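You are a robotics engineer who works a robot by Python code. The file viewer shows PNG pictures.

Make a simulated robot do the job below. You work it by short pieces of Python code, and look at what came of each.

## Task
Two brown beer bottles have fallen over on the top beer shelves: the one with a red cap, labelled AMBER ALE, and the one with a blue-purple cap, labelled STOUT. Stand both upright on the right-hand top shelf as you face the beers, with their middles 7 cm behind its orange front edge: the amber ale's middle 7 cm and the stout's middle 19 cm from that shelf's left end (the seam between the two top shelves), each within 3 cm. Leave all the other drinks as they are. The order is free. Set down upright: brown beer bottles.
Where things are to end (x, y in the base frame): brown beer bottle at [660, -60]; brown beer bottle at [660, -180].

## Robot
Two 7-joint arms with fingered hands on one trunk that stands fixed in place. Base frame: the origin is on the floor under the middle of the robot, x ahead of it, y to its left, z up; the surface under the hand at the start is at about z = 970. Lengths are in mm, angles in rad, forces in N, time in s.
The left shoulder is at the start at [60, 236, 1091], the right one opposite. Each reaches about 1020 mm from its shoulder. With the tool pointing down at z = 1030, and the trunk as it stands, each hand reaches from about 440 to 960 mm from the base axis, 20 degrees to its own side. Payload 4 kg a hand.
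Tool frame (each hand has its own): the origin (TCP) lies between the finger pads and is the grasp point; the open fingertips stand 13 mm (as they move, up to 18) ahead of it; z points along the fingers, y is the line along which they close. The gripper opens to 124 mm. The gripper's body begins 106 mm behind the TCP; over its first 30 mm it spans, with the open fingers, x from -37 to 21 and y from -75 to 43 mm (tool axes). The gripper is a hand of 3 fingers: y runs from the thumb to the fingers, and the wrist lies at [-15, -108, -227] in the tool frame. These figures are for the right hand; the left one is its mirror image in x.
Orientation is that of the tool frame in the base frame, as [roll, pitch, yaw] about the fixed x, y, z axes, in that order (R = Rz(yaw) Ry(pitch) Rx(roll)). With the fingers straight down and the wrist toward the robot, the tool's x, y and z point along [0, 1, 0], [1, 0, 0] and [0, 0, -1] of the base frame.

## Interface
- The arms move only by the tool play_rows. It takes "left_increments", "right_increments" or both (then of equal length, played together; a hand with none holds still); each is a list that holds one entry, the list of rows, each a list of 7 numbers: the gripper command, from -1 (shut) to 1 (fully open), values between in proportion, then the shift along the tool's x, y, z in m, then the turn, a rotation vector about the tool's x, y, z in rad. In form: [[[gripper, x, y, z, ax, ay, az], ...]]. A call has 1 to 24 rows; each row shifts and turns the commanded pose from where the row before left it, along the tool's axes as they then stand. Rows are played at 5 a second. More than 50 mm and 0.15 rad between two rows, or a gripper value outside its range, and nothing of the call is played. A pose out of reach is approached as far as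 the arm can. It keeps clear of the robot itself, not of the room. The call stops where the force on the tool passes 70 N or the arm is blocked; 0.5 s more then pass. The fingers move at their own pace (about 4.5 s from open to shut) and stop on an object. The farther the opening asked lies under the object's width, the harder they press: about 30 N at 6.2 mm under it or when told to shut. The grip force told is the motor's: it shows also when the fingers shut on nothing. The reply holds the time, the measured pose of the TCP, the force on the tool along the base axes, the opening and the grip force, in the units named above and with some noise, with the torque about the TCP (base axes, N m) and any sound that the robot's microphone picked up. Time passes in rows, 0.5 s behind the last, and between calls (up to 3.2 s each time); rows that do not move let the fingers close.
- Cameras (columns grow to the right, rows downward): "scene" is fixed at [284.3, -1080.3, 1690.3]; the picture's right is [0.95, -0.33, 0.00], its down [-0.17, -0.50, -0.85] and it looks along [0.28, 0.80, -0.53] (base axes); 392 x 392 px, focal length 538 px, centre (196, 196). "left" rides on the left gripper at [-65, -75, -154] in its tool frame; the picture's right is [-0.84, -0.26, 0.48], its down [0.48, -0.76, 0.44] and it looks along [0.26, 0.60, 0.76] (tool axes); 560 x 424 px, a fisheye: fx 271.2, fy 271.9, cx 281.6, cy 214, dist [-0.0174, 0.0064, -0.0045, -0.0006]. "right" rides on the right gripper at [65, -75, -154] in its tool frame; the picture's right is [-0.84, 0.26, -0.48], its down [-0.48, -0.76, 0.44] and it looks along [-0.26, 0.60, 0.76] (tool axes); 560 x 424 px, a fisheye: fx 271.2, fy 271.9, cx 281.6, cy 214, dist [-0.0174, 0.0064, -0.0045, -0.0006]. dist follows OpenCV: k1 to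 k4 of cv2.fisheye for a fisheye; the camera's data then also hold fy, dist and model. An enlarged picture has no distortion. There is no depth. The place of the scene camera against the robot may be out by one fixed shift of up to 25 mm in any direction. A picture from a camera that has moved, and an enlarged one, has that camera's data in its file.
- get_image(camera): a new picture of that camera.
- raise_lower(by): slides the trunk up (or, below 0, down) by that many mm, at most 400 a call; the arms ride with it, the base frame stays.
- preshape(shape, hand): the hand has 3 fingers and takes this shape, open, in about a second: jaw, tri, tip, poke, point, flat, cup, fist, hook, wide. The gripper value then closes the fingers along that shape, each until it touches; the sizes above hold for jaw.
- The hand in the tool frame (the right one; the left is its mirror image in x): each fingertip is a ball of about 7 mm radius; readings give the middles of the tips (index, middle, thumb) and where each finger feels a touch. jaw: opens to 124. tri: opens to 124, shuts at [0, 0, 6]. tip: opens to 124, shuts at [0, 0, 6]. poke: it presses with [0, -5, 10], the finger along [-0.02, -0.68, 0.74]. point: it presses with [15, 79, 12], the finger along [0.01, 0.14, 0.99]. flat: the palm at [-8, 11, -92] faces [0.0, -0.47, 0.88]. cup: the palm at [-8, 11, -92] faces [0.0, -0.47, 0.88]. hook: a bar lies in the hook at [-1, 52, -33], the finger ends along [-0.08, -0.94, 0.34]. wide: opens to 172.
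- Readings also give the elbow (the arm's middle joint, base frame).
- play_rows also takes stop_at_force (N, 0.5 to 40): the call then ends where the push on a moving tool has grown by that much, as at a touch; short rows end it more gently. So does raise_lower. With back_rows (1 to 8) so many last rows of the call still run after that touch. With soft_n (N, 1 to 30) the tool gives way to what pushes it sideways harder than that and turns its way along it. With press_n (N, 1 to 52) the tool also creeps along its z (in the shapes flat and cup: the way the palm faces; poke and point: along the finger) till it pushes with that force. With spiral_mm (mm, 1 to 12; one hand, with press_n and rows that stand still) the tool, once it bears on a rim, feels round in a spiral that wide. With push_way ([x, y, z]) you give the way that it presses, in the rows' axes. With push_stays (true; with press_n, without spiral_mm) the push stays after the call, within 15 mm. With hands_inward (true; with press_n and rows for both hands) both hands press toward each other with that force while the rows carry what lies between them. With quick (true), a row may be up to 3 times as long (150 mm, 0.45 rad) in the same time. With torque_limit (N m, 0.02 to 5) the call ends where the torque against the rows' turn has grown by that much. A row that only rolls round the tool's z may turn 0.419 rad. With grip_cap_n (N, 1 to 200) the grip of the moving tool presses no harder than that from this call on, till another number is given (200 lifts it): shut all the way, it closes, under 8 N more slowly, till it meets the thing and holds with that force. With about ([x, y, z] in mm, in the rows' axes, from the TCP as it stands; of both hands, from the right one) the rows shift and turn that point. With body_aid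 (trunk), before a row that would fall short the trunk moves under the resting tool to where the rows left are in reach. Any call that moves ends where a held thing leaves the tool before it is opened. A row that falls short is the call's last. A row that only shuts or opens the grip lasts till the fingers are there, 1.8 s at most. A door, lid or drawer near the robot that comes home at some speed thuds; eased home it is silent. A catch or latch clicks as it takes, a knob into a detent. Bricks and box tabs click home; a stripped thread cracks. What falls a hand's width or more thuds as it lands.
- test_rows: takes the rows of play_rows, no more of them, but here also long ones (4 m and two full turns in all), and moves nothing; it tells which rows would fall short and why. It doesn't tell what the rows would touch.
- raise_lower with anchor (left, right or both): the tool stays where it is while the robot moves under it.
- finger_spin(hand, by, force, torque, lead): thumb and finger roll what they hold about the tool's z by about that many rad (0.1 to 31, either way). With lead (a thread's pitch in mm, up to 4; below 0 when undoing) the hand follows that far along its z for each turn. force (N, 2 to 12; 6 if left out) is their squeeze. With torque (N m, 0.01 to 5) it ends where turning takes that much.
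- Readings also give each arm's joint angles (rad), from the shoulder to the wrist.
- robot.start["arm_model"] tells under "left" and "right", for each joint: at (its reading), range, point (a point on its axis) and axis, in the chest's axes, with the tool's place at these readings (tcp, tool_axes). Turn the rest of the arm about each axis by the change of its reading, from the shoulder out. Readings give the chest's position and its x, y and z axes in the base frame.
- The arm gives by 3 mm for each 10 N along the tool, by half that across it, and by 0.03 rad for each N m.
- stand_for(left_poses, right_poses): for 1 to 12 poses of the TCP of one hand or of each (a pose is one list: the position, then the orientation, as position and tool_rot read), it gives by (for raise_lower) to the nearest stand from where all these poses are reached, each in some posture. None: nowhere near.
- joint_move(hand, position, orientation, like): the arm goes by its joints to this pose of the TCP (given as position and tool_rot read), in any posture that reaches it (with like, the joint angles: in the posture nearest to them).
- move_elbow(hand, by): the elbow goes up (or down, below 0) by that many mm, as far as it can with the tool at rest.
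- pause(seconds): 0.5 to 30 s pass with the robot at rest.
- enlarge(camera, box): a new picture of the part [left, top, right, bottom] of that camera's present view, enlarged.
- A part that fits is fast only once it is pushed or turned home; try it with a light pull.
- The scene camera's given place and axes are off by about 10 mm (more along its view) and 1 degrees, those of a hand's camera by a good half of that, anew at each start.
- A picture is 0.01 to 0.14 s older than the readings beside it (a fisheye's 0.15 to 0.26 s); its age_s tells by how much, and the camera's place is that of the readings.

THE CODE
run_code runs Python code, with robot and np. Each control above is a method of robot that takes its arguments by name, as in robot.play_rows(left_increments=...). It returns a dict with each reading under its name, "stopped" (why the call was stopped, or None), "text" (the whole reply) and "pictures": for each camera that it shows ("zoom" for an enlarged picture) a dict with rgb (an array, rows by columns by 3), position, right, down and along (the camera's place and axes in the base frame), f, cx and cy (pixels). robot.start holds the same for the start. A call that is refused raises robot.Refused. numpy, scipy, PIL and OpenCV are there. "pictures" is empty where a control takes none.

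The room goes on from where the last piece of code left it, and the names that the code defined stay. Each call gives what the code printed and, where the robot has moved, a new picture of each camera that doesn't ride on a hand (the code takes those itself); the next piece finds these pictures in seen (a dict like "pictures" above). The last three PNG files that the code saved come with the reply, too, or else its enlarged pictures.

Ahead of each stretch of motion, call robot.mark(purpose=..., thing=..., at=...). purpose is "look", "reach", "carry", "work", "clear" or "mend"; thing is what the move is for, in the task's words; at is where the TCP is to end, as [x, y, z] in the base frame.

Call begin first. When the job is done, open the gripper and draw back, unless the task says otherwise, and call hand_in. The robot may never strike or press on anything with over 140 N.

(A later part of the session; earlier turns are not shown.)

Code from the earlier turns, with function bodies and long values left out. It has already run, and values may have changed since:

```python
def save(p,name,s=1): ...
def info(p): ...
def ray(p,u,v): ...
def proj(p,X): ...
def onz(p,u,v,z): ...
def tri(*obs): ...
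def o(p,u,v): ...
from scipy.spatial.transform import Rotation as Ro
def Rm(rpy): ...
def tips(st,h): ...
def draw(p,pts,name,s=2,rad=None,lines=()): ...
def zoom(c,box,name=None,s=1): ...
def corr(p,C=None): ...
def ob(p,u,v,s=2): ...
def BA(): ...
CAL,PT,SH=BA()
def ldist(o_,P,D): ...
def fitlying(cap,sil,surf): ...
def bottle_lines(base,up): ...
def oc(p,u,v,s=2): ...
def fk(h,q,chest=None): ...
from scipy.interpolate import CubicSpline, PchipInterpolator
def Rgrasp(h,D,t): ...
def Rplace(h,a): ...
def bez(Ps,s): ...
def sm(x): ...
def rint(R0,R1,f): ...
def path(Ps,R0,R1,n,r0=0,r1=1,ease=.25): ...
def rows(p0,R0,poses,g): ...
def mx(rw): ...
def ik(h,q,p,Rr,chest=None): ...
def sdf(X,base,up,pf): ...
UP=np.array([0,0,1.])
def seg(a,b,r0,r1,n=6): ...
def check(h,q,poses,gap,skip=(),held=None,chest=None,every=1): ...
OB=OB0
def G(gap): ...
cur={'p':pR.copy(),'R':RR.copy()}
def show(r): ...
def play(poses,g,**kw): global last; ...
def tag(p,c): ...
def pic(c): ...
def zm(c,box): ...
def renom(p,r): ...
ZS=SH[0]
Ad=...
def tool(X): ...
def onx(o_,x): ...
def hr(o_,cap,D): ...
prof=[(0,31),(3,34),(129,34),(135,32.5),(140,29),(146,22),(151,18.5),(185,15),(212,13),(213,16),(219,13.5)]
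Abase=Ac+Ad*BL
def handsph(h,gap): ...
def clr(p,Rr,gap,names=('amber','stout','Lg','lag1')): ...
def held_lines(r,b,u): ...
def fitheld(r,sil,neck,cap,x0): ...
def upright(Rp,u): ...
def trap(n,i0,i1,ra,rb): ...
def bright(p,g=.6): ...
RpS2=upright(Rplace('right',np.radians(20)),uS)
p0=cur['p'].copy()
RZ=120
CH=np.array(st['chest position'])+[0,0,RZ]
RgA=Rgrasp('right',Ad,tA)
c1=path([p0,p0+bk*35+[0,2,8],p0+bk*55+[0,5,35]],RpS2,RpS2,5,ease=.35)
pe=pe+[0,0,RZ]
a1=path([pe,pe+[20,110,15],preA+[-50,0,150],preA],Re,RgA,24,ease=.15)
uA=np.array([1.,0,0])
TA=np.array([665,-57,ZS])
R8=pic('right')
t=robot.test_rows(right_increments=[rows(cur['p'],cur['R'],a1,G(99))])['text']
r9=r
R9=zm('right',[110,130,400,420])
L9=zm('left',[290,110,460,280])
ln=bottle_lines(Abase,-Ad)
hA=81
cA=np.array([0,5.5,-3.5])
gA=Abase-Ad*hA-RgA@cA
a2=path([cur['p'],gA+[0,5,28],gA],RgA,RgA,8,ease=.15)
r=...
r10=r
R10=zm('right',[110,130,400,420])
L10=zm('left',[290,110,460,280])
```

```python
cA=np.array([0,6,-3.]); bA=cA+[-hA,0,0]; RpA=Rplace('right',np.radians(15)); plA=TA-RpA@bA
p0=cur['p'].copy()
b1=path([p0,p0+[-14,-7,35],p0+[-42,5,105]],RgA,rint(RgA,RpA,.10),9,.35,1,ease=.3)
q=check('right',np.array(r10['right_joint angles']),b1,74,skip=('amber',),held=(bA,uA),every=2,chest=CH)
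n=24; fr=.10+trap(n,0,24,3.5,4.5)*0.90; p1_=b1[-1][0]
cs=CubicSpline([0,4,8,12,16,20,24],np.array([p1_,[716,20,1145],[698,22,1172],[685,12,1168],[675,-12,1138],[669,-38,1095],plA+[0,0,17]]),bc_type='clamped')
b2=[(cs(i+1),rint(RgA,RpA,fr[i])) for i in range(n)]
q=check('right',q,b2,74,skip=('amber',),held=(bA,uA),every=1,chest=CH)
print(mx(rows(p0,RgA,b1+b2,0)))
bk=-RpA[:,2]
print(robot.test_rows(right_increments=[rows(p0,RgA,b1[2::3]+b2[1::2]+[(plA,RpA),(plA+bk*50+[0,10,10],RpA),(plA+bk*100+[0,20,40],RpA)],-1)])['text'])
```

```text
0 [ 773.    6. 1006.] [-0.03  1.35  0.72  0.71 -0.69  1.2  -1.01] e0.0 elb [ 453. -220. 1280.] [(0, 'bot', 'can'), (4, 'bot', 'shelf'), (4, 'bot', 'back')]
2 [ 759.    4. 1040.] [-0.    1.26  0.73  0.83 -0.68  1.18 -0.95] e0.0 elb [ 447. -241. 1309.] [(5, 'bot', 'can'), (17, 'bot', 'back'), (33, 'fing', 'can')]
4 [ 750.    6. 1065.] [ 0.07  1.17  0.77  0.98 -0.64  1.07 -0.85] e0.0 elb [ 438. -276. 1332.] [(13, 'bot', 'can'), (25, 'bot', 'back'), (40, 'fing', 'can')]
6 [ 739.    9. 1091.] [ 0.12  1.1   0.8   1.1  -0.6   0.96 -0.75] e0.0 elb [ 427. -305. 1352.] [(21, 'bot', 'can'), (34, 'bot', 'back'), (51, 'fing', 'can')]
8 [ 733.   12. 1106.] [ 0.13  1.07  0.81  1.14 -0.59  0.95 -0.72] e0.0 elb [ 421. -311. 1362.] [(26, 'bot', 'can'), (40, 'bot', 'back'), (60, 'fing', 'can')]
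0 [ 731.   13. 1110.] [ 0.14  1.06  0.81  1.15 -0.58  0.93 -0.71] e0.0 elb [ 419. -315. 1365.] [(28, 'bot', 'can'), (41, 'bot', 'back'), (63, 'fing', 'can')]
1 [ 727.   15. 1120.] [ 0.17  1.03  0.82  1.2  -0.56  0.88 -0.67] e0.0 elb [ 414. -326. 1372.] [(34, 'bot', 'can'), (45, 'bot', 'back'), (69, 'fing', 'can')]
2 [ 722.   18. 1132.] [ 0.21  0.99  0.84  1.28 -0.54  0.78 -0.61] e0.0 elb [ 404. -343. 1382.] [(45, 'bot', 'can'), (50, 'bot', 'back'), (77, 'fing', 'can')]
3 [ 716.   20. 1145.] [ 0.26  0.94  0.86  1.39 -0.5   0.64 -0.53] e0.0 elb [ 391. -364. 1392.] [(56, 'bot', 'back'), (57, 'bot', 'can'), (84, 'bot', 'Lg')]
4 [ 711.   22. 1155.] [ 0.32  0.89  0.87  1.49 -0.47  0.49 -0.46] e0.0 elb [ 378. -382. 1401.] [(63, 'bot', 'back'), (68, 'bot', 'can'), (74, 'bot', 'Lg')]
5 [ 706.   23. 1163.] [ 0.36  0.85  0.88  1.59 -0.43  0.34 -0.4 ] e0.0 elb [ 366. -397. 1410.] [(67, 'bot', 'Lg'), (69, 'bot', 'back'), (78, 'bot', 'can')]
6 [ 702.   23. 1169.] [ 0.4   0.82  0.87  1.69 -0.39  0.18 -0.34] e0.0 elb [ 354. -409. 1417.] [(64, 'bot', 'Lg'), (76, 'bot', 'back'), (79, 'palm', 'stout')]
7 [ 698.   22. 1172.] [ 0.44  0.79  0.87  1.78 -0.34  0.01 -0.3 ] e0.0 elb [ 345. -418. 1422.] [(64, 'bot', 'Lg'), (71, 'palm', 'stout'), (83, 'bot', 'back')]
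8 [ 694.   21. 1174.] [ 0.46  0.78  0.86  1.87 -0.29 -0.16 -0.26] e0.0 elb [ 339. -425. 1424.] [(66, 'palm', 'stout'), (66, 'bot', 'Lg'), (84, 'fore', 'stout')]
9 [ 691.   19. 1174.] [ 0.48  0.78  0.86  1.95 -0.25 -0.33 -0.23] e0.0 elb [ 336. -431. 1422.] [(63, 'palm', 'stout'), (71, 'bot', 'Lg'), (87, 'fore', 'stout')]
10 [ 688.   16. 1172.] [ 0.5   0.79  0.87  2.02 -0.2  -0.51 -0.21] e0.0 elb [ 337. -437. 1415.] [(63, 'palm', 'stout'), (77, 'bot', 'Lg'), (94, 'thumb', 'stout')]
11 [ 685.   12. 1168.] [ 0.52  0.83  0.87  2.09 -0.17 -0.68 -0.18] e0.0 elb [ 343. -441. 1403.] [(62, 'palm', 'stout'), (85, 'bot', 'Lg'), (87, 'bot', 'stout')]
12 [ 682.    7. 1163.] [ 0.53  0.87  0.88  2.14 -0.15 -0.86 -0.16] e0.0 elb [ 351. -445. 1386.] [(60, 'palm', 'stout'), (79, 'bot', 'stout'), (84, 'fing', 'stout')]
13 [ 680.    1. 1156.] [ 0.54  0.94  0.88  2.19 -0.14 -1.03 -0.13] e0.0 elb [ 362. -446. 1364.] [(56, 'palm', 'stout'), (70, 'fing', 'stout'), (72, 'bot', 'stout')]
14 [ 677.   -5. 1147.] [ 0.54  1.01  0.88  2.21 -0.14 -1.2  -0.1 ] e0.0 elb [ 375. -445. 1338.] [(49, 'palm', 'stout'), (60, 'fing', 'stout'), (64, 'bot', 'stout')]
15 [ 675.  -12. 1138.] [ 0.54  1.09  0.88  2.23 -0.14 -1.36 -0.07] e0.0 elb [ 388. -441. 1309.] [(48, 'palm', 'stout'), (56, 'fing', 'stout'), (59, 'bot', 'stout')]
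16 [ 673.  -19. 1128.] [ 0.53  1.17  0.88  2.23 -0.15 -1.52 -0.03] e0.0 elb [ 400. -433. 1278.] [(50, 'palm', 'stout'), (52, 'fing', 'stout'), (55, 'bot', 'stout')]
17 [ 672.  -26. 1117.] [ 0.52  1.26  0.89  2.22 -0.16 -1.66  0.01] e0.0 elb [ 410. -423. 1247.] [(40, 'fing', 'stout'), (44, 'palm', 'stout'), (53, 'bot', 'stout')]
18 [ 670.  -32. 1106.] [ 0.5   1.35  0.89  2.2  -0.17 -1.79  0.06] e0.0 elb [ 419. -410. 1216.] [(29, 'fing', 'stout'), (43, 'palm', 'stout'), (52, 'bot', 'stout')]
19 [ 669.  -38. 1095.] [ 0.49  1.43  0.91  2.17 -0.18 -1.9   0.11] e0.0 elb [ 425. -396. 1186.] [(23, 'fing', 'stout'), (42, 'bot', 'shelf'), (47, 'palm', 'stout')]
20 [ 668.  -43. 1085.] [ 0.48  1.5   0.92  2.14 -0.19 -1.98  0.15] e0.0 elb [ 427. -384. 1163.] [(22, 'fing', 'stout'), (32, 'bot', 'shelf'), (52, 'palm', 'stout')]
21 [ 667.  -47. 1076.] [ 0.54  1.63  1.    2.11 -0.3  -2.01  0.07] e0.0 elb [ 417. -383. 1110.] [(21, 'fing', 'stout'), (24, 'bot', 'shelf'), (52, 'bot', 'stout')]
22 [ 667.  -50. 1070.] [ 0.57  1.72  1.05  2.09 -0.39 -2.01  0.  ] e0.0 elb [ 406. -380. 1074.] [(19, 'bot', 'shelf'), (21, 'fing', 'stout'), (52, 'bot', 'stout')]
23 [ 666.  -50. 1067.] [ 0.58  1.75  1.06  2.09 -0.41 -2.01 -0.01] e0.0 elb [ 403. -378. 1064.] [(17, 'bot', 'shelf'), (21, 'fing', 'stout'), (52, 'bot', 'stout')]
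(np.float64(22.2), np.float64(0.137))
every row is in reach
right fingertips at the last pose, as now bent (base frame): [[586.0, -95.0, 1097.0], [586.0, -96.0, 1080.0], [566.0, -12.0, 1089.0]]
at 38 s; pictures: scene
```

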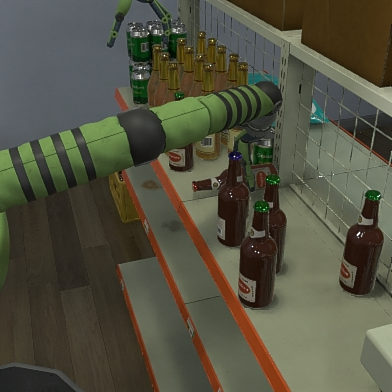

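```python
TA=np.array([665,-55,ZS]); RpA=Rplace('right',np.radians(17)); plA=TA-RpA@bA
b1=path([p0,p0+[-17,-10,30],p0+[-42,5,105]],RgA,rint(RgA,RpA,.10),9,.35,1,ease=.3)
robot.mark(purpose='carry',thing='brown beer bottle (amber ale)',at=[float(v) for v in plA.round()])
r=play(b1,-1); r11=r
R11=zm('right',[110,110,400,400]); renom(R11,r); L11=zm('left',[290,80,470,260]); renom(L11,r)
ln=held_lines(r,bA,uA)
draw(bright(corr(R11)),[],'a.png',2,7,ln); draw(corr(L11),[],'b.png',2,7,ln)
```

```text
max step (np.float64(21.6), np.float64(0.069))
None
clock: 40.6
left_position: [560.7, 218.2, 1326.7]
right_position: [733.3, 13.5, 1104.8]
right_tool_rot: [-3.121, -0.035, 2.847]
right_contact_force: [-1.0, 0.1, -7.4]
right_moment: [-0.02, 0.04, 0.03]
right_finger_gap: 73.2
right_gripper_force: 29.4
right_shape: jaw
right_fingertips: [[6.7, 43.3, 5.3], [-10.5, 43.0, 5.0], [-0.4, -43.2, 6.3]]
right_touch: [[6.6, 39.2, 4.4], [-10.1, 39.6, 5.2], [2.1, -22.9, -16.1]]
right_joint angles: [0.138, 1.066, 0.824, 1.148, -0.609, 0.946, -0.703]
right_elbow: [419.4, -312.7, 1360.0]
right joints allow a turn about the tool's z of: [2.793, -0.698]
trunk travel left (down, up): [-574.0, 16.0]
chest position: [2.7, 0.6, 1209.8]
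chest axes: [[1.0, 0.0, -0.0026], [0.0, 1.0, -0.0003], [0.0026, 0.0003, 1.0]]
err [ 0.4  1.7 -1.4] [-0.006 -0.002 -0.001]
at 41 s; pictures: scene, a.png, b.png
```

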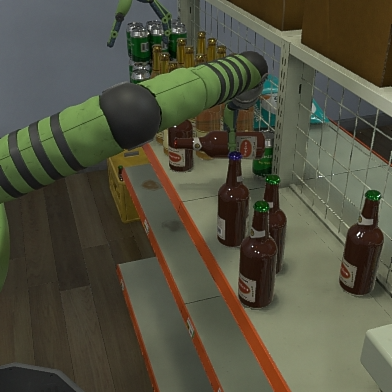

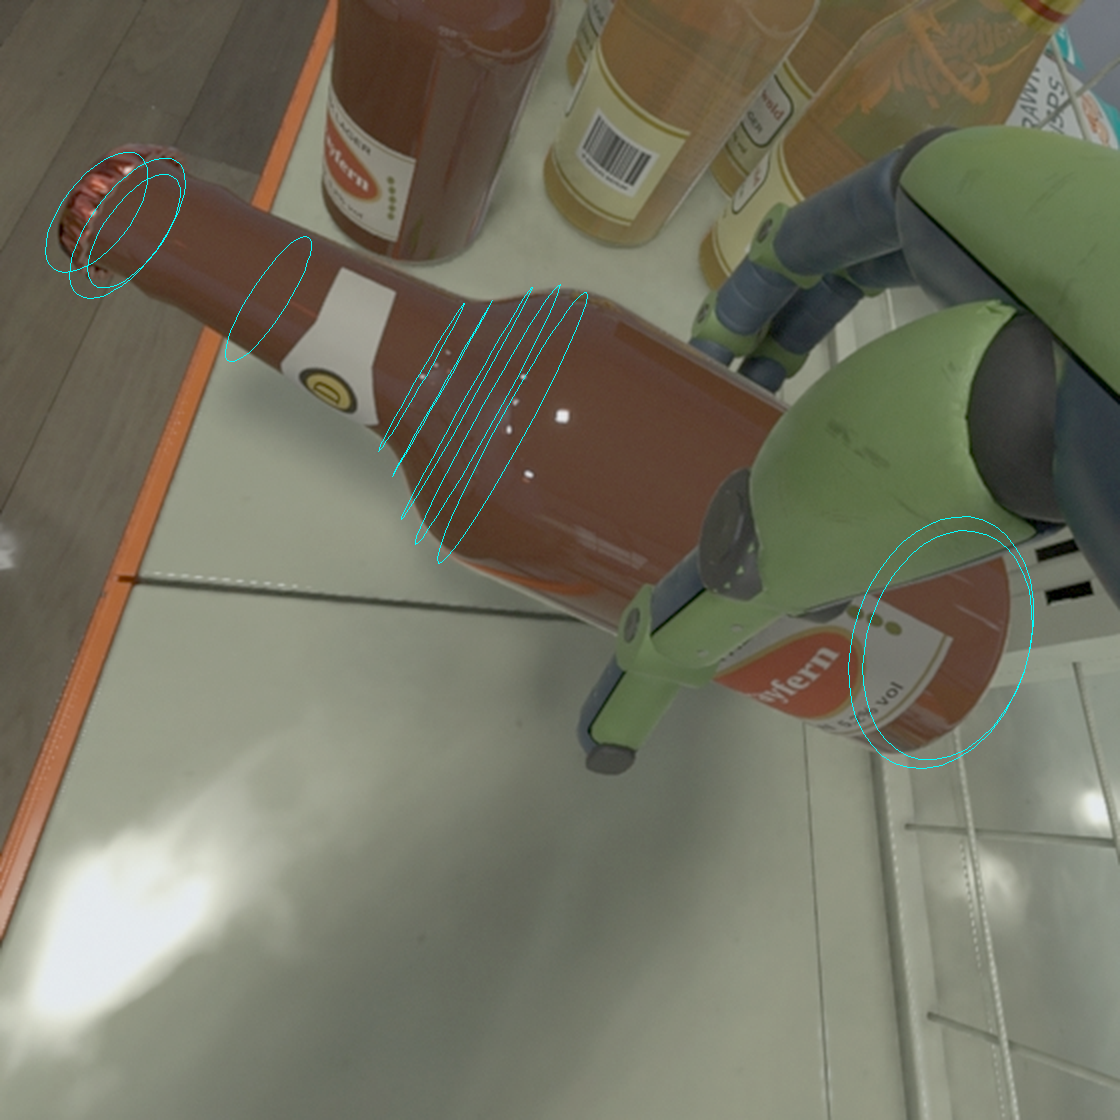

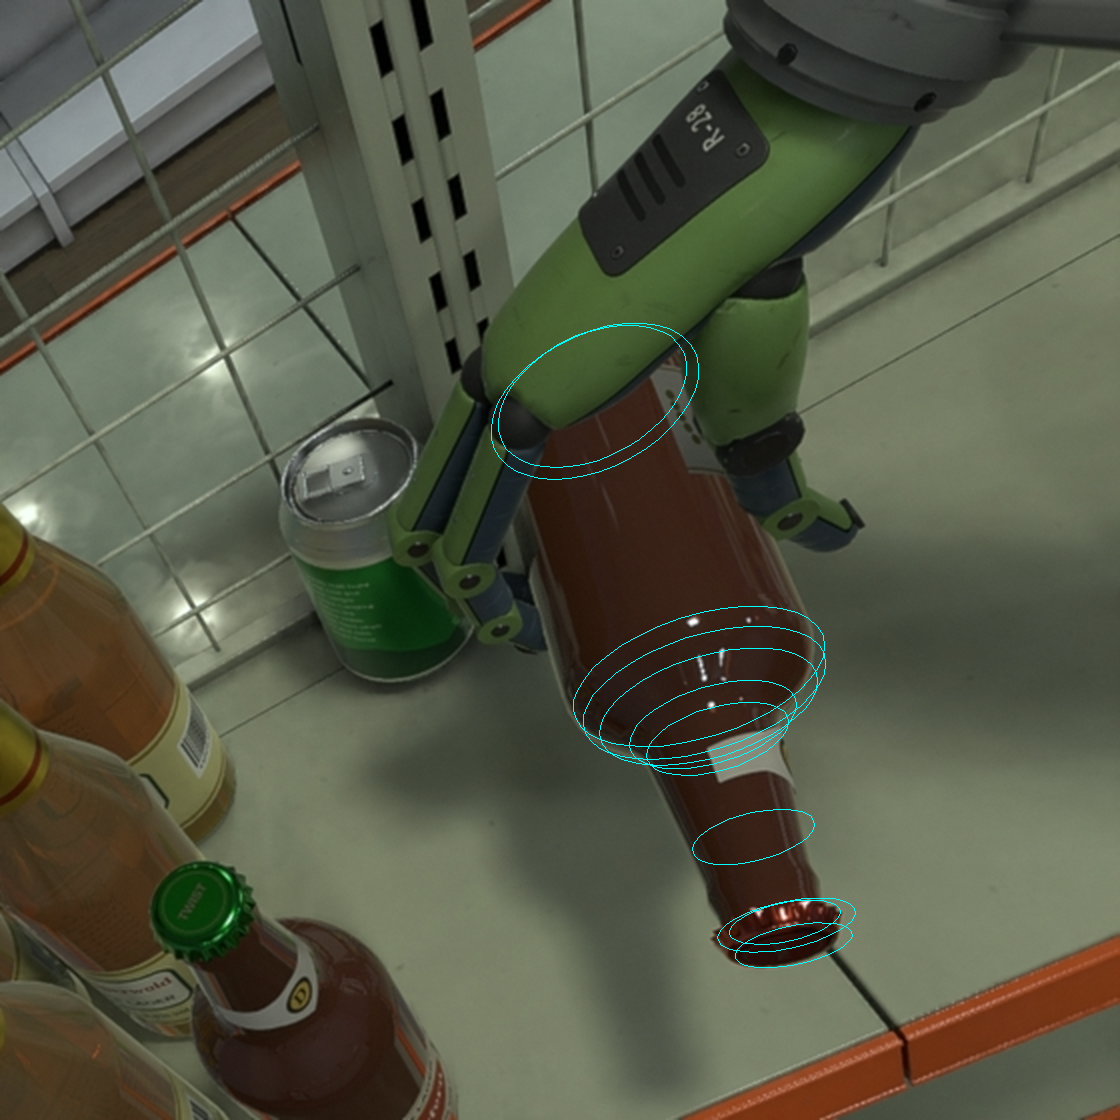

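```python
bA,uA=fitheld(r11,[ob(R11,480,572),ob(R11,610,636),ob(R11,630,313),ob(R11,780,399),ob(R11,730,688),ob(R11,850,741),ob(L11,552,660),ob(L11,527,540),ob(L11,805,600),ob(L11,778,550)],[],[(ob(L11,783,943),219),(ob(R11,124,218),213)],[81,6,-3,0,0])
Rp0=Rplace('right',np.radians(17)); RpA=upright(Rp0,uA); plA=TA-RpA@bA; print(plA)
R_=cur['R'].copy(); fr=trap(24,0,24,3.5,4.5)
cs=CubicSpline([0,4,8,12,16,20,24],np.array([cur['p'],[716,20,1145],[698,22,1172],[685,12,1168],[674,-11,1138],[667,-36,1095],plA+[0,0,17]]),bc_type='clamped')
b2=[(cs(i+1),rint(R_,RpA,fr[i])) for i in range(24)]
q=check('right',np.array(r11['right_joint angles']),b2,74,skip=('amber',),held=(bA,uA),every=2,chest=CH)
t=robot.test_rows(right_increments=[rows(cur['p'],cur['R'],b2,-1)])['text']; print(t,mx(rows(cur['p'],cur['R'],b2,-1)))
assert 'every row' in t and abs(uA[1])<.05 and abs(uA[2])<.08
robot.mark(purpose='carry',thing='brown beer bottle (amber ale)',at=[float(v) for v in plA.round()])
r=play(b2,-1); r12=r
R12=zm('right',[110,110,400,400]); renom(R12,r); L12=zm('left',[380,80,540,260]); renom(L12,r); S12=zm('scene',[140,100,300,260])
ln=held_lines(r,bA,uA)+bottle_lines(*OB['stout'][:2])
draw(bright(corr(R12)),[],'a.png',2,7,ln); draw(corr(L12),[],'b.png',2,7,ln); draw(corr(S12),[],'c.png',2.5,7,ln)
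print(Rm(r['right_tool_rot'])@uA, np.array(r['right_position'])+Rm(r['right_tool_rot'])@bA)
```

```text
[80.389  6.635 -3.529  0.006 -0.011] [-0.8  0.1 -0.6 -0.1 -0.3 -0.6  0.6 -2.3 -0.  -1.1 -1.1 -0.3 -0.3  1.2  0.8  0.1]
[ 666.43402539  -47.6232016  1049.78196476]
0 [ 731.   13. 1110.] [ 0.15  1.07  0.83  1.15 -0.6   0.94 -0.7 ] e0.0 elb [ 421. -315. 1362.] [(28, 'bot', 'can'), (42, 'bot', 'back'), (63, 'fing', 'can')]
2 [ 722.   18. 1132.] [ 0.21  1.    0.86  1.27 -0.56  0.8  -0.6 ] e0.0 elb [ 406. -343. 1378.] [(44, 'bot', 'can'), (50, 'bot', 'back'), (77, 'fing', 'can')]
4 [ 711.   22. 1155.] [ 0.32  0.91  0.89  1.48 -0.49  0.52 -0.45] e0.0 elb [ 380. -383. 1398.] [(63, 'bot', 'back'), (67, 'bot', 'can'), (73, 'bot', 'Lg')]
6 [ 702.   23. 1169.] [ 0.41  0.83  0.89  1.68 -0.42  0.2  -0.32] e0.0 elb [ 356. -410. 1414.] [(65, 'bot', 'Lg'), (76, 'bot', 'back'), (80, 'palm', 'stout')]
8 [ 694.   21. 1174.] [ 0.46  0.78  0.86  1.86 -0.32 -0.13 -0.23] e0.0 elb [ 339. -425. 1424.] [(66, 'palm', 'stout'), (68, 'bot', 'Lg'), (84, 'fore', 'stout')]
10 [ 688.   16. 1172.] [ 0.5   0.78  0.86  2.01 -0.22 -0.47 -0.18] e0.0 elb [ 336. -435. 1418.] [(62, 'palm', 'stout'), (80, 'bot', 'Lg'), (92, 'fore', 'stout')]
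12 [ 682.    7. 1163.] [ 0.53  0.86  0.87  2.13 -0.16 -0.82 -0.13] e0.0 elb [ 348. -443. 1392.] [(59, 'palm', 'stout'), (80, 'bot', 'stout'), (85, 'fing', 'stout')]
14 [ 677.   -4. 1147.] [ 0.54  0.98  0.87  2.21 -0.13 -1.16 -0.08] e0.0 elb [ 371. -445. 1347.] [(48, 'palm', 'stout'), (60, 'fing', 'stout'), (65, 'bot', 'stout')]
16 [ 672.  -18. 1128.] [ 0.53  1.15  0.88  2.24 -0.14 -1.48 -0.01] e0.0 elb [ 397. -435. 1288.] [(49, 'palm', 'stout'), (52, 'fing', 'stout'), (56, 'bot', 'stout')]
18 [ 668.  -30. 1106.] [ 0.5   1.32  0.88  2.21 -0.16 -1.75  0.07] e0.0 elb [ 417. -414. 1226.] [(30, 'fing', 'stout'), (43, 'palm', 'stout'), (53, 'bot', 'shelf')]
20 [ 666.  -41. 1084.] [ 0.48  1.47  0.91  2.15 -0.17 -1.95  0.16] e0.0 elb [ 427. -388. 1173.] [(23, 'fing', 'stout'), (33, 'bot', 'shelf'), (51, 'palm', 'stout')]
22 [ 666.  -47. 1069.] [ 0.53  1.62  0.98  2.11 -0.28 -2.01  0.11] e0.0 elb [ 418. -382. 1112.] [(19, 'bot', 'shelf'), (22, 'fing', 'stout'), (54, 'bot', 'stout')]
23 [ 666.  -48. 1067.] [ 0.55  1.66  1.    2.1  -0.31 -2.01  0.09] e0.0 elb [ 414. -382. 1099.] [(17, 'bot', 'shelf'), (22, 'fing', 'stout'), (54, 'bot', 'stout')]
every row is in reach
right fingertips at the last pose, as now bent (base frame): [[684.0, -87.0, 1074.0], [684.0, -87.0, 1057.0], [661.0, -4.0, 1065.0]] (np.float64(14.1), np.float64(0.136))
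max step (np.float64(14.1), np.float64(0.136))
None
clock: 46.1
left_position: [561.0, 217.8, 1326.9]
right_position: [666.2, -45.3, 1066.0]
right_tool_rot: [3.12, -1.563, 0.318]
right_contact_force: [-0.5, 0.1, -6.7]
right_moment: [0.04, -0.03, -0.03]
right_finger_gap: 80.0
right_gripper_force: 29.9
right_shape: jaw
right_fingertips: [[8.1, 41.2, 5.3], [-9.8, 42.6, 5.8], [0.0, -45.1, 7.7]]
right_touch: [[8.4, 36.8, 4.8], [-10.1, 37.2, 5.3], [1.9, -25.2, -16.1]]
right_joint angles: [0.548, 1.663, 1.009, 2.11, -0.323, -2.012, 0.075]
right_elbow: [411.0, -379.9, 1092.8]
right joints allow a turn about the tool's z of: [6.283, -5.585]
trunk travel left (down, up): [-574.0, 16.0]
chest position: [2.2, 0.4, 1209.3]
chest axes: [[1.0, 0.0, -0.0023], [0.0, 1.0, -0.0002], [0.0023, 0.0002, 1.0]]
err [-0.2  2.3 -0.8] [ 0.007 -0.001 -0.   ]
[-0.00126557 -0.00679561  0.99997611] [664.86526644 -52.13041191 985.64119858]
at 46 s; pictures: scene, a.png, b.png, c.png
```

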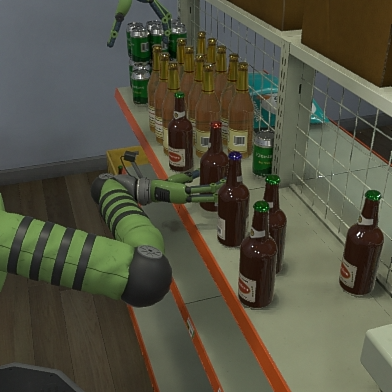

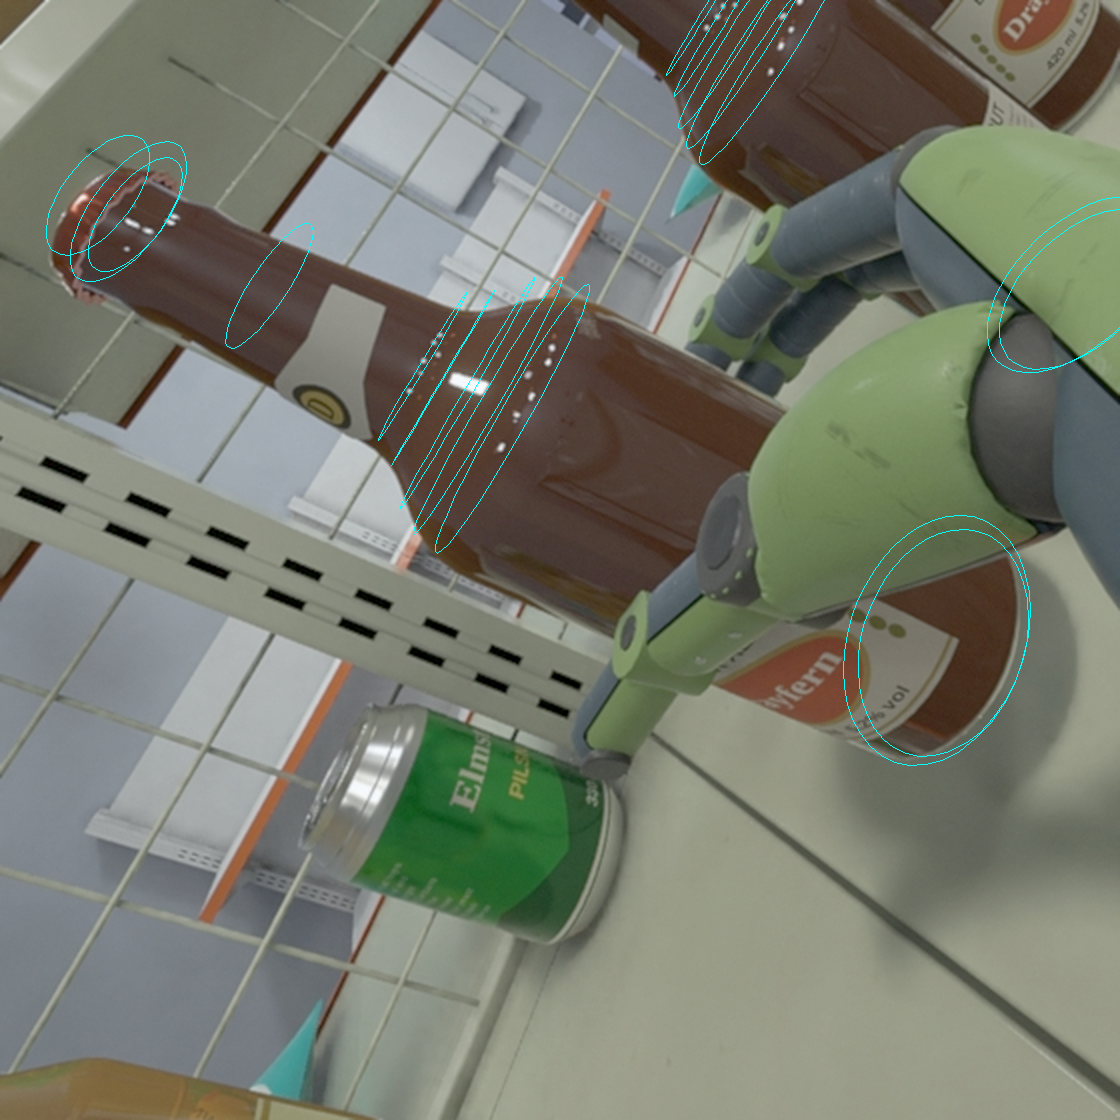

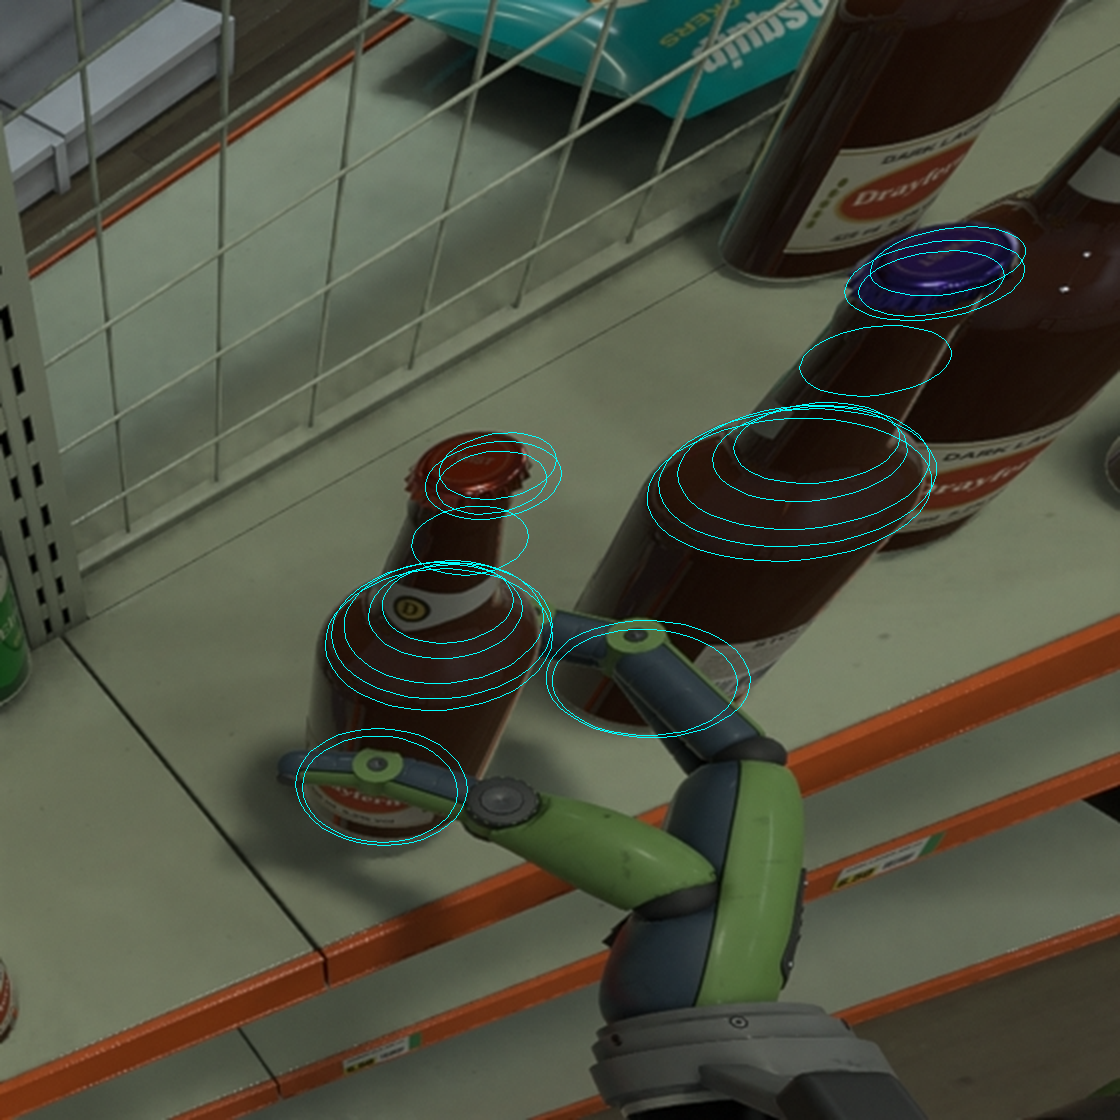

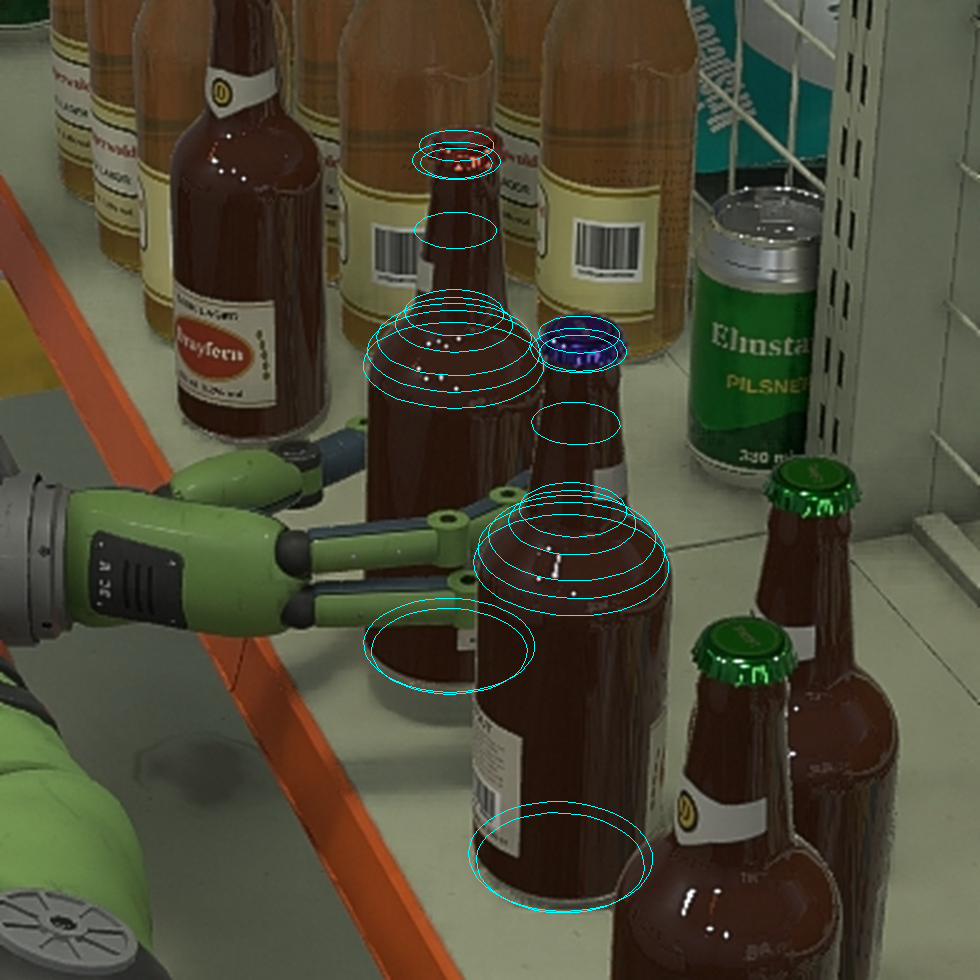

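```python
bA,uA=fitheld(r12,[ob(R12,480,580),ob(R12,610,642),ob(R12,630,321),ob(R12,780,403),ob(R12,730,692),ob(R12,850,744),ob(L12,308,715),ob(L12,520,705),ob(L12,490,772),ob(S12,367,500,2.5),ob(S12,366,400,2.5),ob(S12,541,395,2.5)],[],[(ob(L12,472,459),219),(ob(R12,122,237),213),(ob(S12,466,142,2.5),219)],[81,6,-3,0,0])
Rn=Rm(r12['right_tool_rot']); U=Rn@uA; print('lean',U)
Rfix=upright(Rn,uA)@Rn.T; RpA2=Rfix@cur['R']
plA=np.array([665,-57,ZS])-RpA2@bA+[0,-1.5,0]; print(plA)
p0=cur['p'].copy(); dz=np.cumsum([3,4,4,3,2,2,2,2,2,2])
d1=[(np.r_[p0[:2]+(plA-p0)[:2]*sm((i+1)/4),p0[2]-d],rint(cur['R'],RpA2,sm((i+1)/4))) for i,d in enumerate(dz)]
q=check('right',np.array(r12['right_joint angles']),d1[:6],74,skip=('amber',),held=(bA,uA),every=2,chest=CH)
OB['amber']=(np.array([665,-57,ZS]),UP,prof)
bk=-RpA2[:,2]; pl=plA+[0,1.5,0]
c2=path([pl,pl+bk*55+[0,3,4],pl+bk*115+[0,5,35]],RpA2,RpA2,9,ease=.3)
q=check('right',q,c2,96,chest=CH)
print(robot.test_rows(right_increments=[rows(p0,cur['R'],d1+c2,-1)])['text'])
```

```text
[79.855  5.688 -3.144 -0.001  0.03 ] [-0.6  0.5 -0.6 -0.5  0.3  0.4 -0.   1.   1.1 -2.1 -0.5 -1.6 -0.6  0.6 -0.8 -0.1 -1.  -0.3  0.4  0.4  1.1]
lean [0.03547268 0.01193444 0.99929938]
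[ 666.44440601  -51.59835736 1049.37947944]
0 [ 666.  -48. 1064.] [ 0.55  1.67  1.    2.1  -0.33 -2.    0.08] e0.0 elb [ 412. -382. 1094.] [(13, 'bot', 'shelf'), (21, 'fing', 'stout'), (53, 'bot', 'stout')]
2 [ 666.  -51. 1056.] [ 0.56  1.68  0.97  2.08 -0.36 -2.    0.11] e0.0 elb [ 410. -384. 1089.] [(6, 'bot', 'shelf'), (18, 'fing', 'stout'), (51, 'bot', 'stout')]
4 [ 666.  -52. 1051.] [ 0.56  1.68  0.96  2.08 -0.38 -1.99  0.13] e0.0 elb [ 409. -384. 1086.] [(1, 'bot', 'shelf'), (18, 'fing', 'stout'), (50, 'palm', 'shelf')]
5 [ 666.  -52. 1049.] [ 0.56  1.68  0.96  2.07 -0.38 -1.99  0.13] e0.0 elb [ 409. -384. 1085.] [(0, 'bot', 'shelf'), (18, 'fing', 'stout'), (48, 'palm', 'shelf')]
0 [ 663.  -51. 1050.] [ 0.56  1.68  0.95  2.08 -0.38 -2.    0.13] e0.0 elb [ 409. -383. 1085.] [(6, 'thumb', 'amber'), (9, 'fing', 'amber'), (9, 'fing', 'stout')]
1 [ 653.  -53. 1050.] [ 0.59  1.72  0.97  2.11 -0.43 -2.01  0.08] e0.0 elb [ 402. -388. 1071.] [(8, 'fing', 'amber'), (11, 'fing', 'stout'), (11, 'thumb', 'amber')]
2 [ 636.  -58. 1053.] [ 0.65  1.78  1.    2.16 -0.52 -2.01 -0.02] e0.0 elb [ 386. -394. 1044.] [(12, 'fing', 'amber'), (14, 'fing', 'stout'), (22, 'thumb', 'amber')]
3 [ 619.  -62. 1057.] [ 0.7   1.83  1.01  2.22 -0.6  -2.01 -0.1 ] e0.0 elb [ 371. -399. 1021.] [(19, 'fing', 'stout'), (22, 'fing', 'amber'), (34, 'thumb', 'amber')]
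4 [ 601.  -67. 1062.] [ 0.75  1.88  1.02  2.27 -0.67 -2.01 -0.18] e0.0 elb [ 356. -401. 1001.] [(29, 'fing', 'stout'), (34, 'fing', 'amber'), (45, 'thumb', 'amber')]
5 [ 584.  -71. 1069.] [ 0.79  1.92  1.03  2.32 -0.73 -2.01 -0.25] e0.0 elb [ 343. -403.  983.] [(39, 'fing', 'stout'), (48, 'fing', 'amber'), (58, 'thumb', 'amber')]
6 [ 569.  -75. 1075.] [ 0.82  1.96  1.03  2.37 -0.78 -2.01 -0.32] e0.0 elb [ 331. -402.  969.] [(48, 'fing', 'stout'), (62, 'fing', 'amber'), (71, 'thumb', 'amber')]
7 [ 560.  -78. 1080.] [ 0.84  1.98  1.03  2.4  -0.81 -2.01 -0.36] e0.0 elb [ 324. -402.  961.] [(55, 'fing', 'stout'), (71, 'fing', 'amber'), (79, 'thumb', 'amber')]
8 [ 557.  -79. 1081.] [ 0.84  1.99  1.03  2.41 -0.82 -2.01 -0.37] e0.0 elb [ 322. -401.  959.] [(57, 'fing', 'stout'), (73, 'fing', 'amber'), (82, 'thumb', 'amber')]
every row is in reach
right fingertips at the last pose, as now bent (base frame): [[573.0, -116.0, 1089.0], [575.0, -117.0, 1071.0], [550.0, -33.0, 1081.0]]
at 46 s; pictures: scene
```

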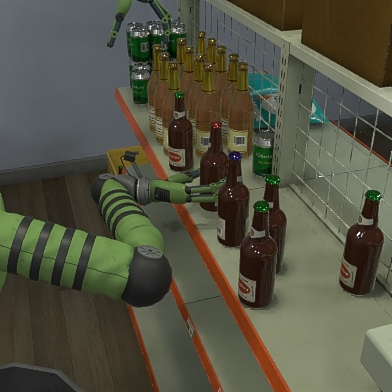

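```python
plA=plA+[0,1.5,0]
d1=[(np.r_[p0[:2]+(plA-p0)[:2]*sm((i+1)/4),p0[2]-d],rint(cur['R'],RpA2,sm((i+1)/4))) for i,d in enumerate(dz)]
robot.mark(purpose='carry',thing='brown beer bottle (amber ale)',at=[float(v) for v in plA.round()])
r=play(d1,-1,stop_at_force=6); r13=r
print(Rm(r['right_tool_rot'])@uA, np.array(r['right_position'])+Rm(r['right_tool_rot'])@bA)
R13=zm('right',[110,110,400,400]); renom(R13,r); L13=zm('left',[380,80,540,260]); renom(L13,r)
ln=held_lines(r,bA,uA)
draw(bright(corr(R13)),[],'a.png',1.5,7,ln); draw(corr(L13),[],'b.png',1.5,7,ln)
```

```text
max step (np.float64(4.1), np.float64(0.013))
stopped in row 8 (right hand): the force on the tool changed by as much as was asked; the commanded pose now lies on the row's line, as far along as the tool got
clock: 48.2
left_position: [561.1, 218.0, 1326.5]
right_position: [666.2, -49.4, 1050.2]
right_tool_rot: [0.28, -1.544, -3.123]
right_contact_force: [0.6, 0.5, -2.7]
right_moment: [0.05, 0.03, 0.03]
right_finger_gap: 79.9
right_gripper_force: 29.8
right_shape: jaw
right_fingertips: [[7.0, 41.8, 5.7], [-9.8, 42.6, 5.8], [-1.2, -43.7, 7.6]]
right_touch: [[6.7, 38.4, 4.6], [-10.0, 37.6, 5.0], [3.0, -23.8, -16.2]]
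right_joint angles: [0.555, 1.679, 0.96, 2.082, -0.375, -2.002, 0.122]
right_elbow: [411.6, -382.4, 1088.2]
right joints allow a turn about the tool's z of: [6.283, -5.585]
trunk travel left (down, up): [-573.0, 17.0]
chest position: [2.0, 0.6, 1209.2]
chest axes: [[1.0, 0.0, -0.002], [0.0, 1.0, -0.0003], [0.002, 0.0003, 1.0]]
stopped in row 8 (right hand): the force on the tool changed by as much as was asked; the commanded pose now lies on the row's line, as far along as the tool got
err [-0.2  0.7  9.4] [-0.002  0.     0.002]
[0.00126374 0.00906138 0.99995815] [664.76794546 -56.4846983  970.30950958]
at 48 s; pictures: scene, a.png, b.png
```

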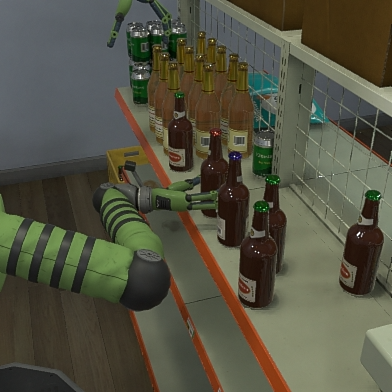

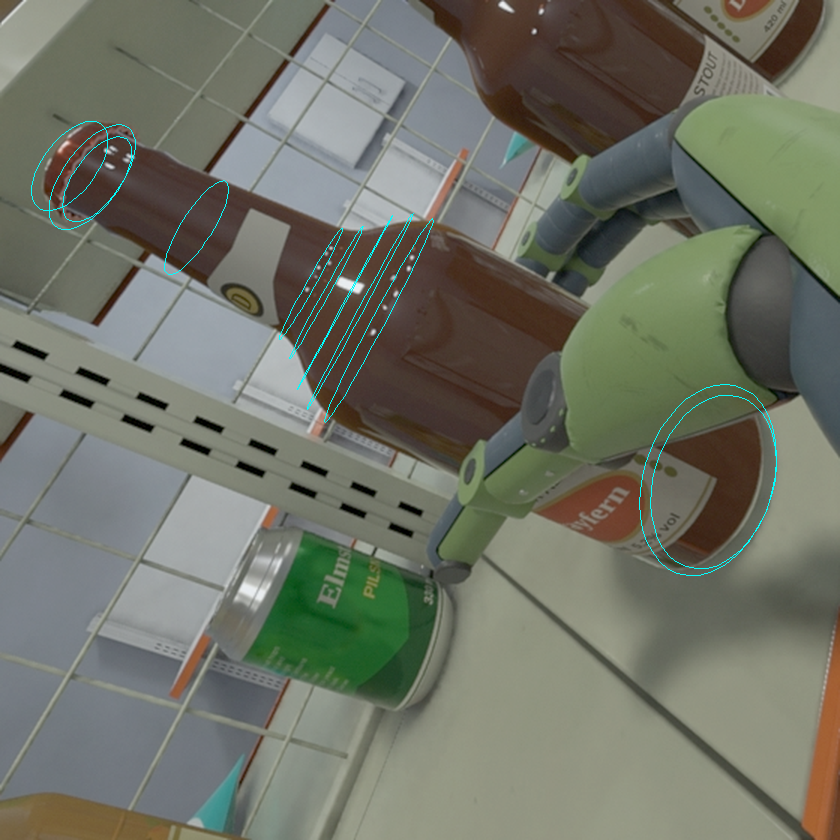

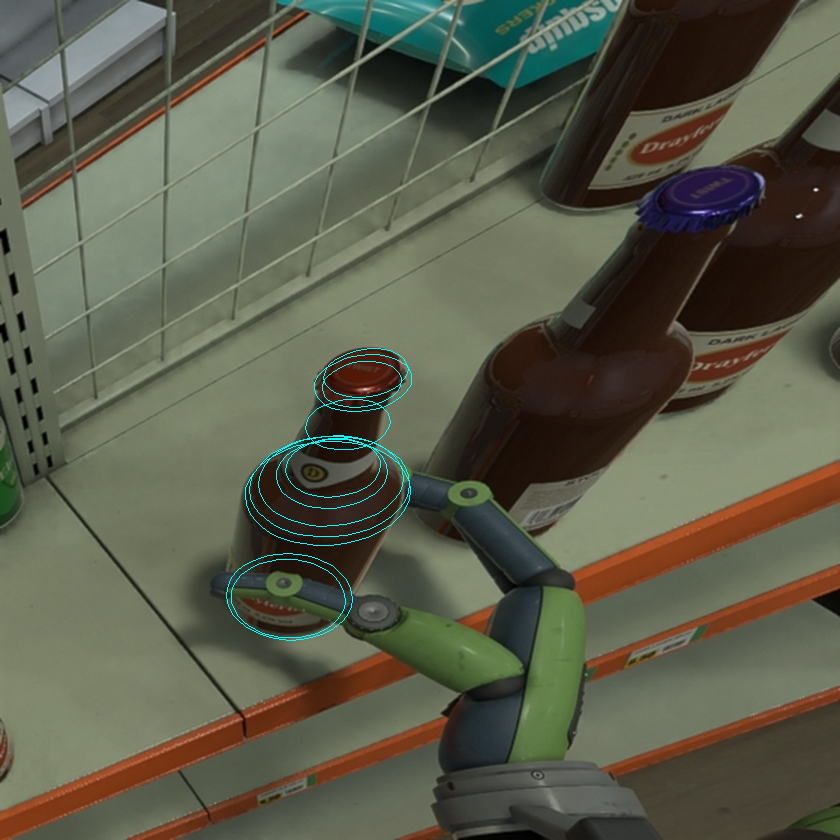

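```python
pl=np.array([plA[0],plA[1],1050.6]); cur['p']=pl.copy()
Rend=Ro.from_rotvec([0,0.25,0.1]).as_matrix()@RpA2
c2=path([pl,pl+bk*70+[0,0,4],pl+bk*135+[0,0,55]],RpA2,Rend,10,.3,1,ease=.3)
q=check('right',np.array(r13['right_joint angles']),c2,90,chest=CH)
t=robot.test_rows(right_increments=[rows(pl,RpA2,c2,G(92))])['text']; print(t); assert 'every row' in t
robot.mark(purpose='clear',thing='brown beer bottle (amber ale)',at=[float(v) for v in c2[-1][0].round()])
r=play([(pl,RpA2)]+c2,G(92)); r14=r
R14=pic('right'); renom(R14,r); L14=zm('left',[230,60,560,330]); renom(L14,r); S14=zm('scene',[110,30,392,312])
ln=sum([bottle_lines(*OB[k][:2]) for k in('amber','stout','A','B','C','Lg')],[])
draw(bright(corr(R14)),[],'a.png',2,7,ln); draw(corr(L14),[PT['can']],'b.png',2,27,ln); draw(corr(S14),[PT['can']],'c.png',3,2,ln)
```

```text
0 [ 662.  -51. 1051.] [ 0.56  1.68  0.95  2.09 -0.38 -2.    0.13] e0.0 elb [ 409. -384. 1087.] [(3, 'thumb', 'amber'), (6, 'fing', 'amber'), (12, 'fing', 'stout')]
1 [ 650.  -55. 1052.] [ 0.61  1.73  0.98  2.13 -0.45 -2.01  0.06] e0.0 elb [ 399. -390. 1066.] [(7, 'fing', 'amber'), (10, 'thumb', 'amber'), (14, 'fing', 'stout')]
2 [ 629.  -62. 1056.] [ 0.67  1.79  1.    2.19 -0.55 -2.01 -0.05] e0.0 elb [ 380. -398. 1036.] [(15, 'fing', 'amber'), (17, 'fing', 'stout'), (23, 'thumb', 'amber')]
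3 [ 608.  -68. 1062.] [ 0.73  1.84  1.03  2.27 -0.59 -2.01 -0.15] e0.0 elb [ 363. -406. 1015.] [(25, 'fing', 'stout'), (30, 'fing', 'amber'), (37, 'thumb', 'amber')]
4 [ 592.  -73. 1068.] [ 0.78  1.87  1.07  2.35 -0.57 -2.01 -0.24] e0.0 elb [ 352. -412. 1003.] [(33, 'fing', 'stout'), (41, 'fing', 'amber'), (50, 'thumb', 'amber')]
5 [ 578.  -77. 1075.] [ 0.81  1.91  1.12  2.42 -0.54 -2.01 -0.34] e0.0 elb [ 340. -414.  989.] [(40, 'fing', 'stout'), (52, 'fing', 'amber'), (63, 'thumb', 'amber')]
6 [ 564.  -82. 1083.] [ 0.85  1.97  1.18  2.49 -0.52 -2.01 -0.46] e0.0 elb [ 325. -410.  968.] [(48, 'fing', 'stout'), (64, 'fing', 'amber'), (76, 'thumb', 'amber')]
7 [ 550.  -86. 1092.] [ 0.88  2.05  1.24  2.54 -0.53 -2.01 -0.6 ] e0.0 elb [ 310. -396.  944.] [(58, 'fing', 'stout'), (76, 'fing', 'amber'), (89, 'thumb', 'amber')]
8 [ 541.  -89. 1099.] [ 0.89  2.06  1.26  2.57 -0.52 -2.01 -0.62] e6.4 elb [ 307. -397.  942.] [(65, 'fing', 'stout'), (85, 'fing', 'amber'), (99, 'thumb', 'amber')]
9 [ 537.  -90. 1102.] [ 0.89  2.06  1.26  2.57 -0.52 -2.01 -0.63] e10.3 elb [ 308. -397.  942.] [(68, 'fing', 'stout'), (88, 'fing', 'amber'), (102, 'thumb', 'amber')]
right hand would fall short: row 9, 10 (row 9: joint 2, 4, 6 at its end (1 is at the shoulder); short by 8.0 mm and 0.017 rad; the last pose is in reach with the trunk moved by -200.0 mm; with body_aid the robot looks for a place from which the rows are in reach)
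right fingertips at the last pose, as now bent (base frame): [[560.0, -126.0, 1104.0], [556.0, -126.0, 1087.0], [527.0, -46.0, 1104.0]]
Traceback (most recent call last):
  File "code41", line 6, in <module>
    t=robot.test_rows(right_increments=[rows(pl,RpA2,c2,G(92))])['text']; print(t); assert 'every row' in t
                                                                                           ^^^^^^^^^^^^^^^^
AssertionError
at 48 s; pictures: scene
```

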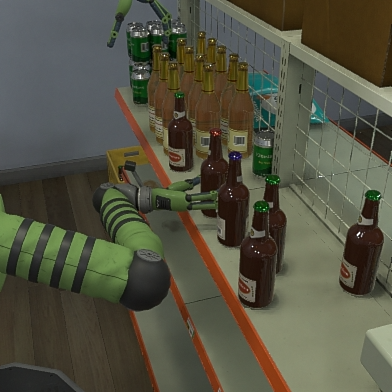

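```python
c2=path([pl,pl+bk*60+[0,0,2],pl+bk*125+[0,12,12]],RpA2,RpA2,9,ease=.3)
q=check('right',np.array(r13['right_joint angles']),c2,90,chest=CH,every=2)
t=robot.test_rows(right_increments=[rows(pl,RpA2,c2,G(92))])['text']; print(t); assert 'every row' in t
robot.mark(purpose='clear',thing='brown beer bottle (amber ale)',at=[float(v) for v in c2[-1][0].round()])
r=play([(pl,RpA2)]+c2,G([92]*6+[100,108,116,124])); r14=r
R14=pic('right'); renom(R14,r); L14=zm('left',[270,60,560,330]); renom(L14,r); S14=zm('scene',[110,30,392,312])
ln=sum([bottle_lines(*OB[k][:2]) for k in('amber','stout','A','B','C','Lg')],[])
draw(bright(corr(R14)),[],'a.png',2,7,ln); draw(corr(L14),[PT['can']],'b.png',2,27,ln); draw(corr(S14),[PT['can']],'c.png',3,2,ln)
```

```text
0 [ 663.  -51. 1051.] [ 0.56  1.68  0.95  2.09 -0.38 -2.    0.13] e0.0 elb [ 409. -383. 1087.] [(3, 'thumb', 'amber'), (6, 'fing', 'amber'), (12, 'fing', 'stout')]
2 [ 635.  -59. 1051.] [ 0.65  1.78  0.99  2.17 -0.52 -2.01 -0.01] e0.0 elb [ 386. -395. 1044.] [(11, 'fing', 'amber'), (16, 'fing', 'stout'), (20, 'thumb', 'amber')]
4 [ 598.  -67. 1054.] [ 0.76  1.89  1.    2.27 -0.68 -2.01 -0.17] e0.0 elb [ 353. -402.  997.] [(34, 'fing', 'stout'), (35, 'fing', 'amber'), (46, 'thumb', 'amber')]
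6 [ 561.  -73. 1058.] [ 0.84  1.98  0.98  2.36 -0.82 -2.01 -0.3 ] e0.0 elb [ 323. -402.  961.] [(58, 'fing', 'stout'), (65, 'fing', 'amber'), (73, 'fing', 'shelf')]
8 [ 547.  -75. 1059.] [ 0.86  2.01  0.96  2.39 -0.87 -2.01 -0.34] e0.0 elb [ 312. -400.  948.] [(69, 'fing', 'stout'), (78, 'fing', 'amber'), (78, 'fing', 'shelf')]
every row is in reach
right fingertips at the last pose, as now bent (base frame): [[565.0, -113.0, 1066.0], [565.0, -113.0, 1049.0], [541.0, -30.0, 1059.0]]
max step (np.float64(19.3), np.float64(0.0))
None
clock: 52.1
left_position: [560.9, 217.8, 1326.8]
right_position: [548.3, -75.5, 1058.8]
right_tool_rot: [0.28, -1.544, -3.123]
right_contact_force: [0.4, -0.4, 0.5]
right_moment: [0.04, 0.01, -0.01]
right_finger_gap: 118.0
right_gripper_force: 0.1
right_shape: jaw
right_fingertips: [[8.1, 68.3, 5.4], [-8.7, 67.9, 5.0], [0.2, -68.5, 2.7]]
right_joint angles: [0.859, 2.007, 0.967, 2.396, -0.867, -2.011, -0.347]
right_elbow: [315.1, -402.9, 951.3]
right joints allow a turn about the tool's z of: [0.175, -3.84]
trunk travel left (down, up): [-573.0, 17.0]
chest position: [1.6, 0.5, 1209.0]
chest axes: [[1.0, 0.0, -0.0015], [0.0, 1.0, -0.0002], [0.0015, 0.0002, 1.0]]
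err [ 1.4 -0.9 -0.5] [-0.002  0.     0.002]
at 52 s; pictures: scene, a.png, b.png, c.png
```

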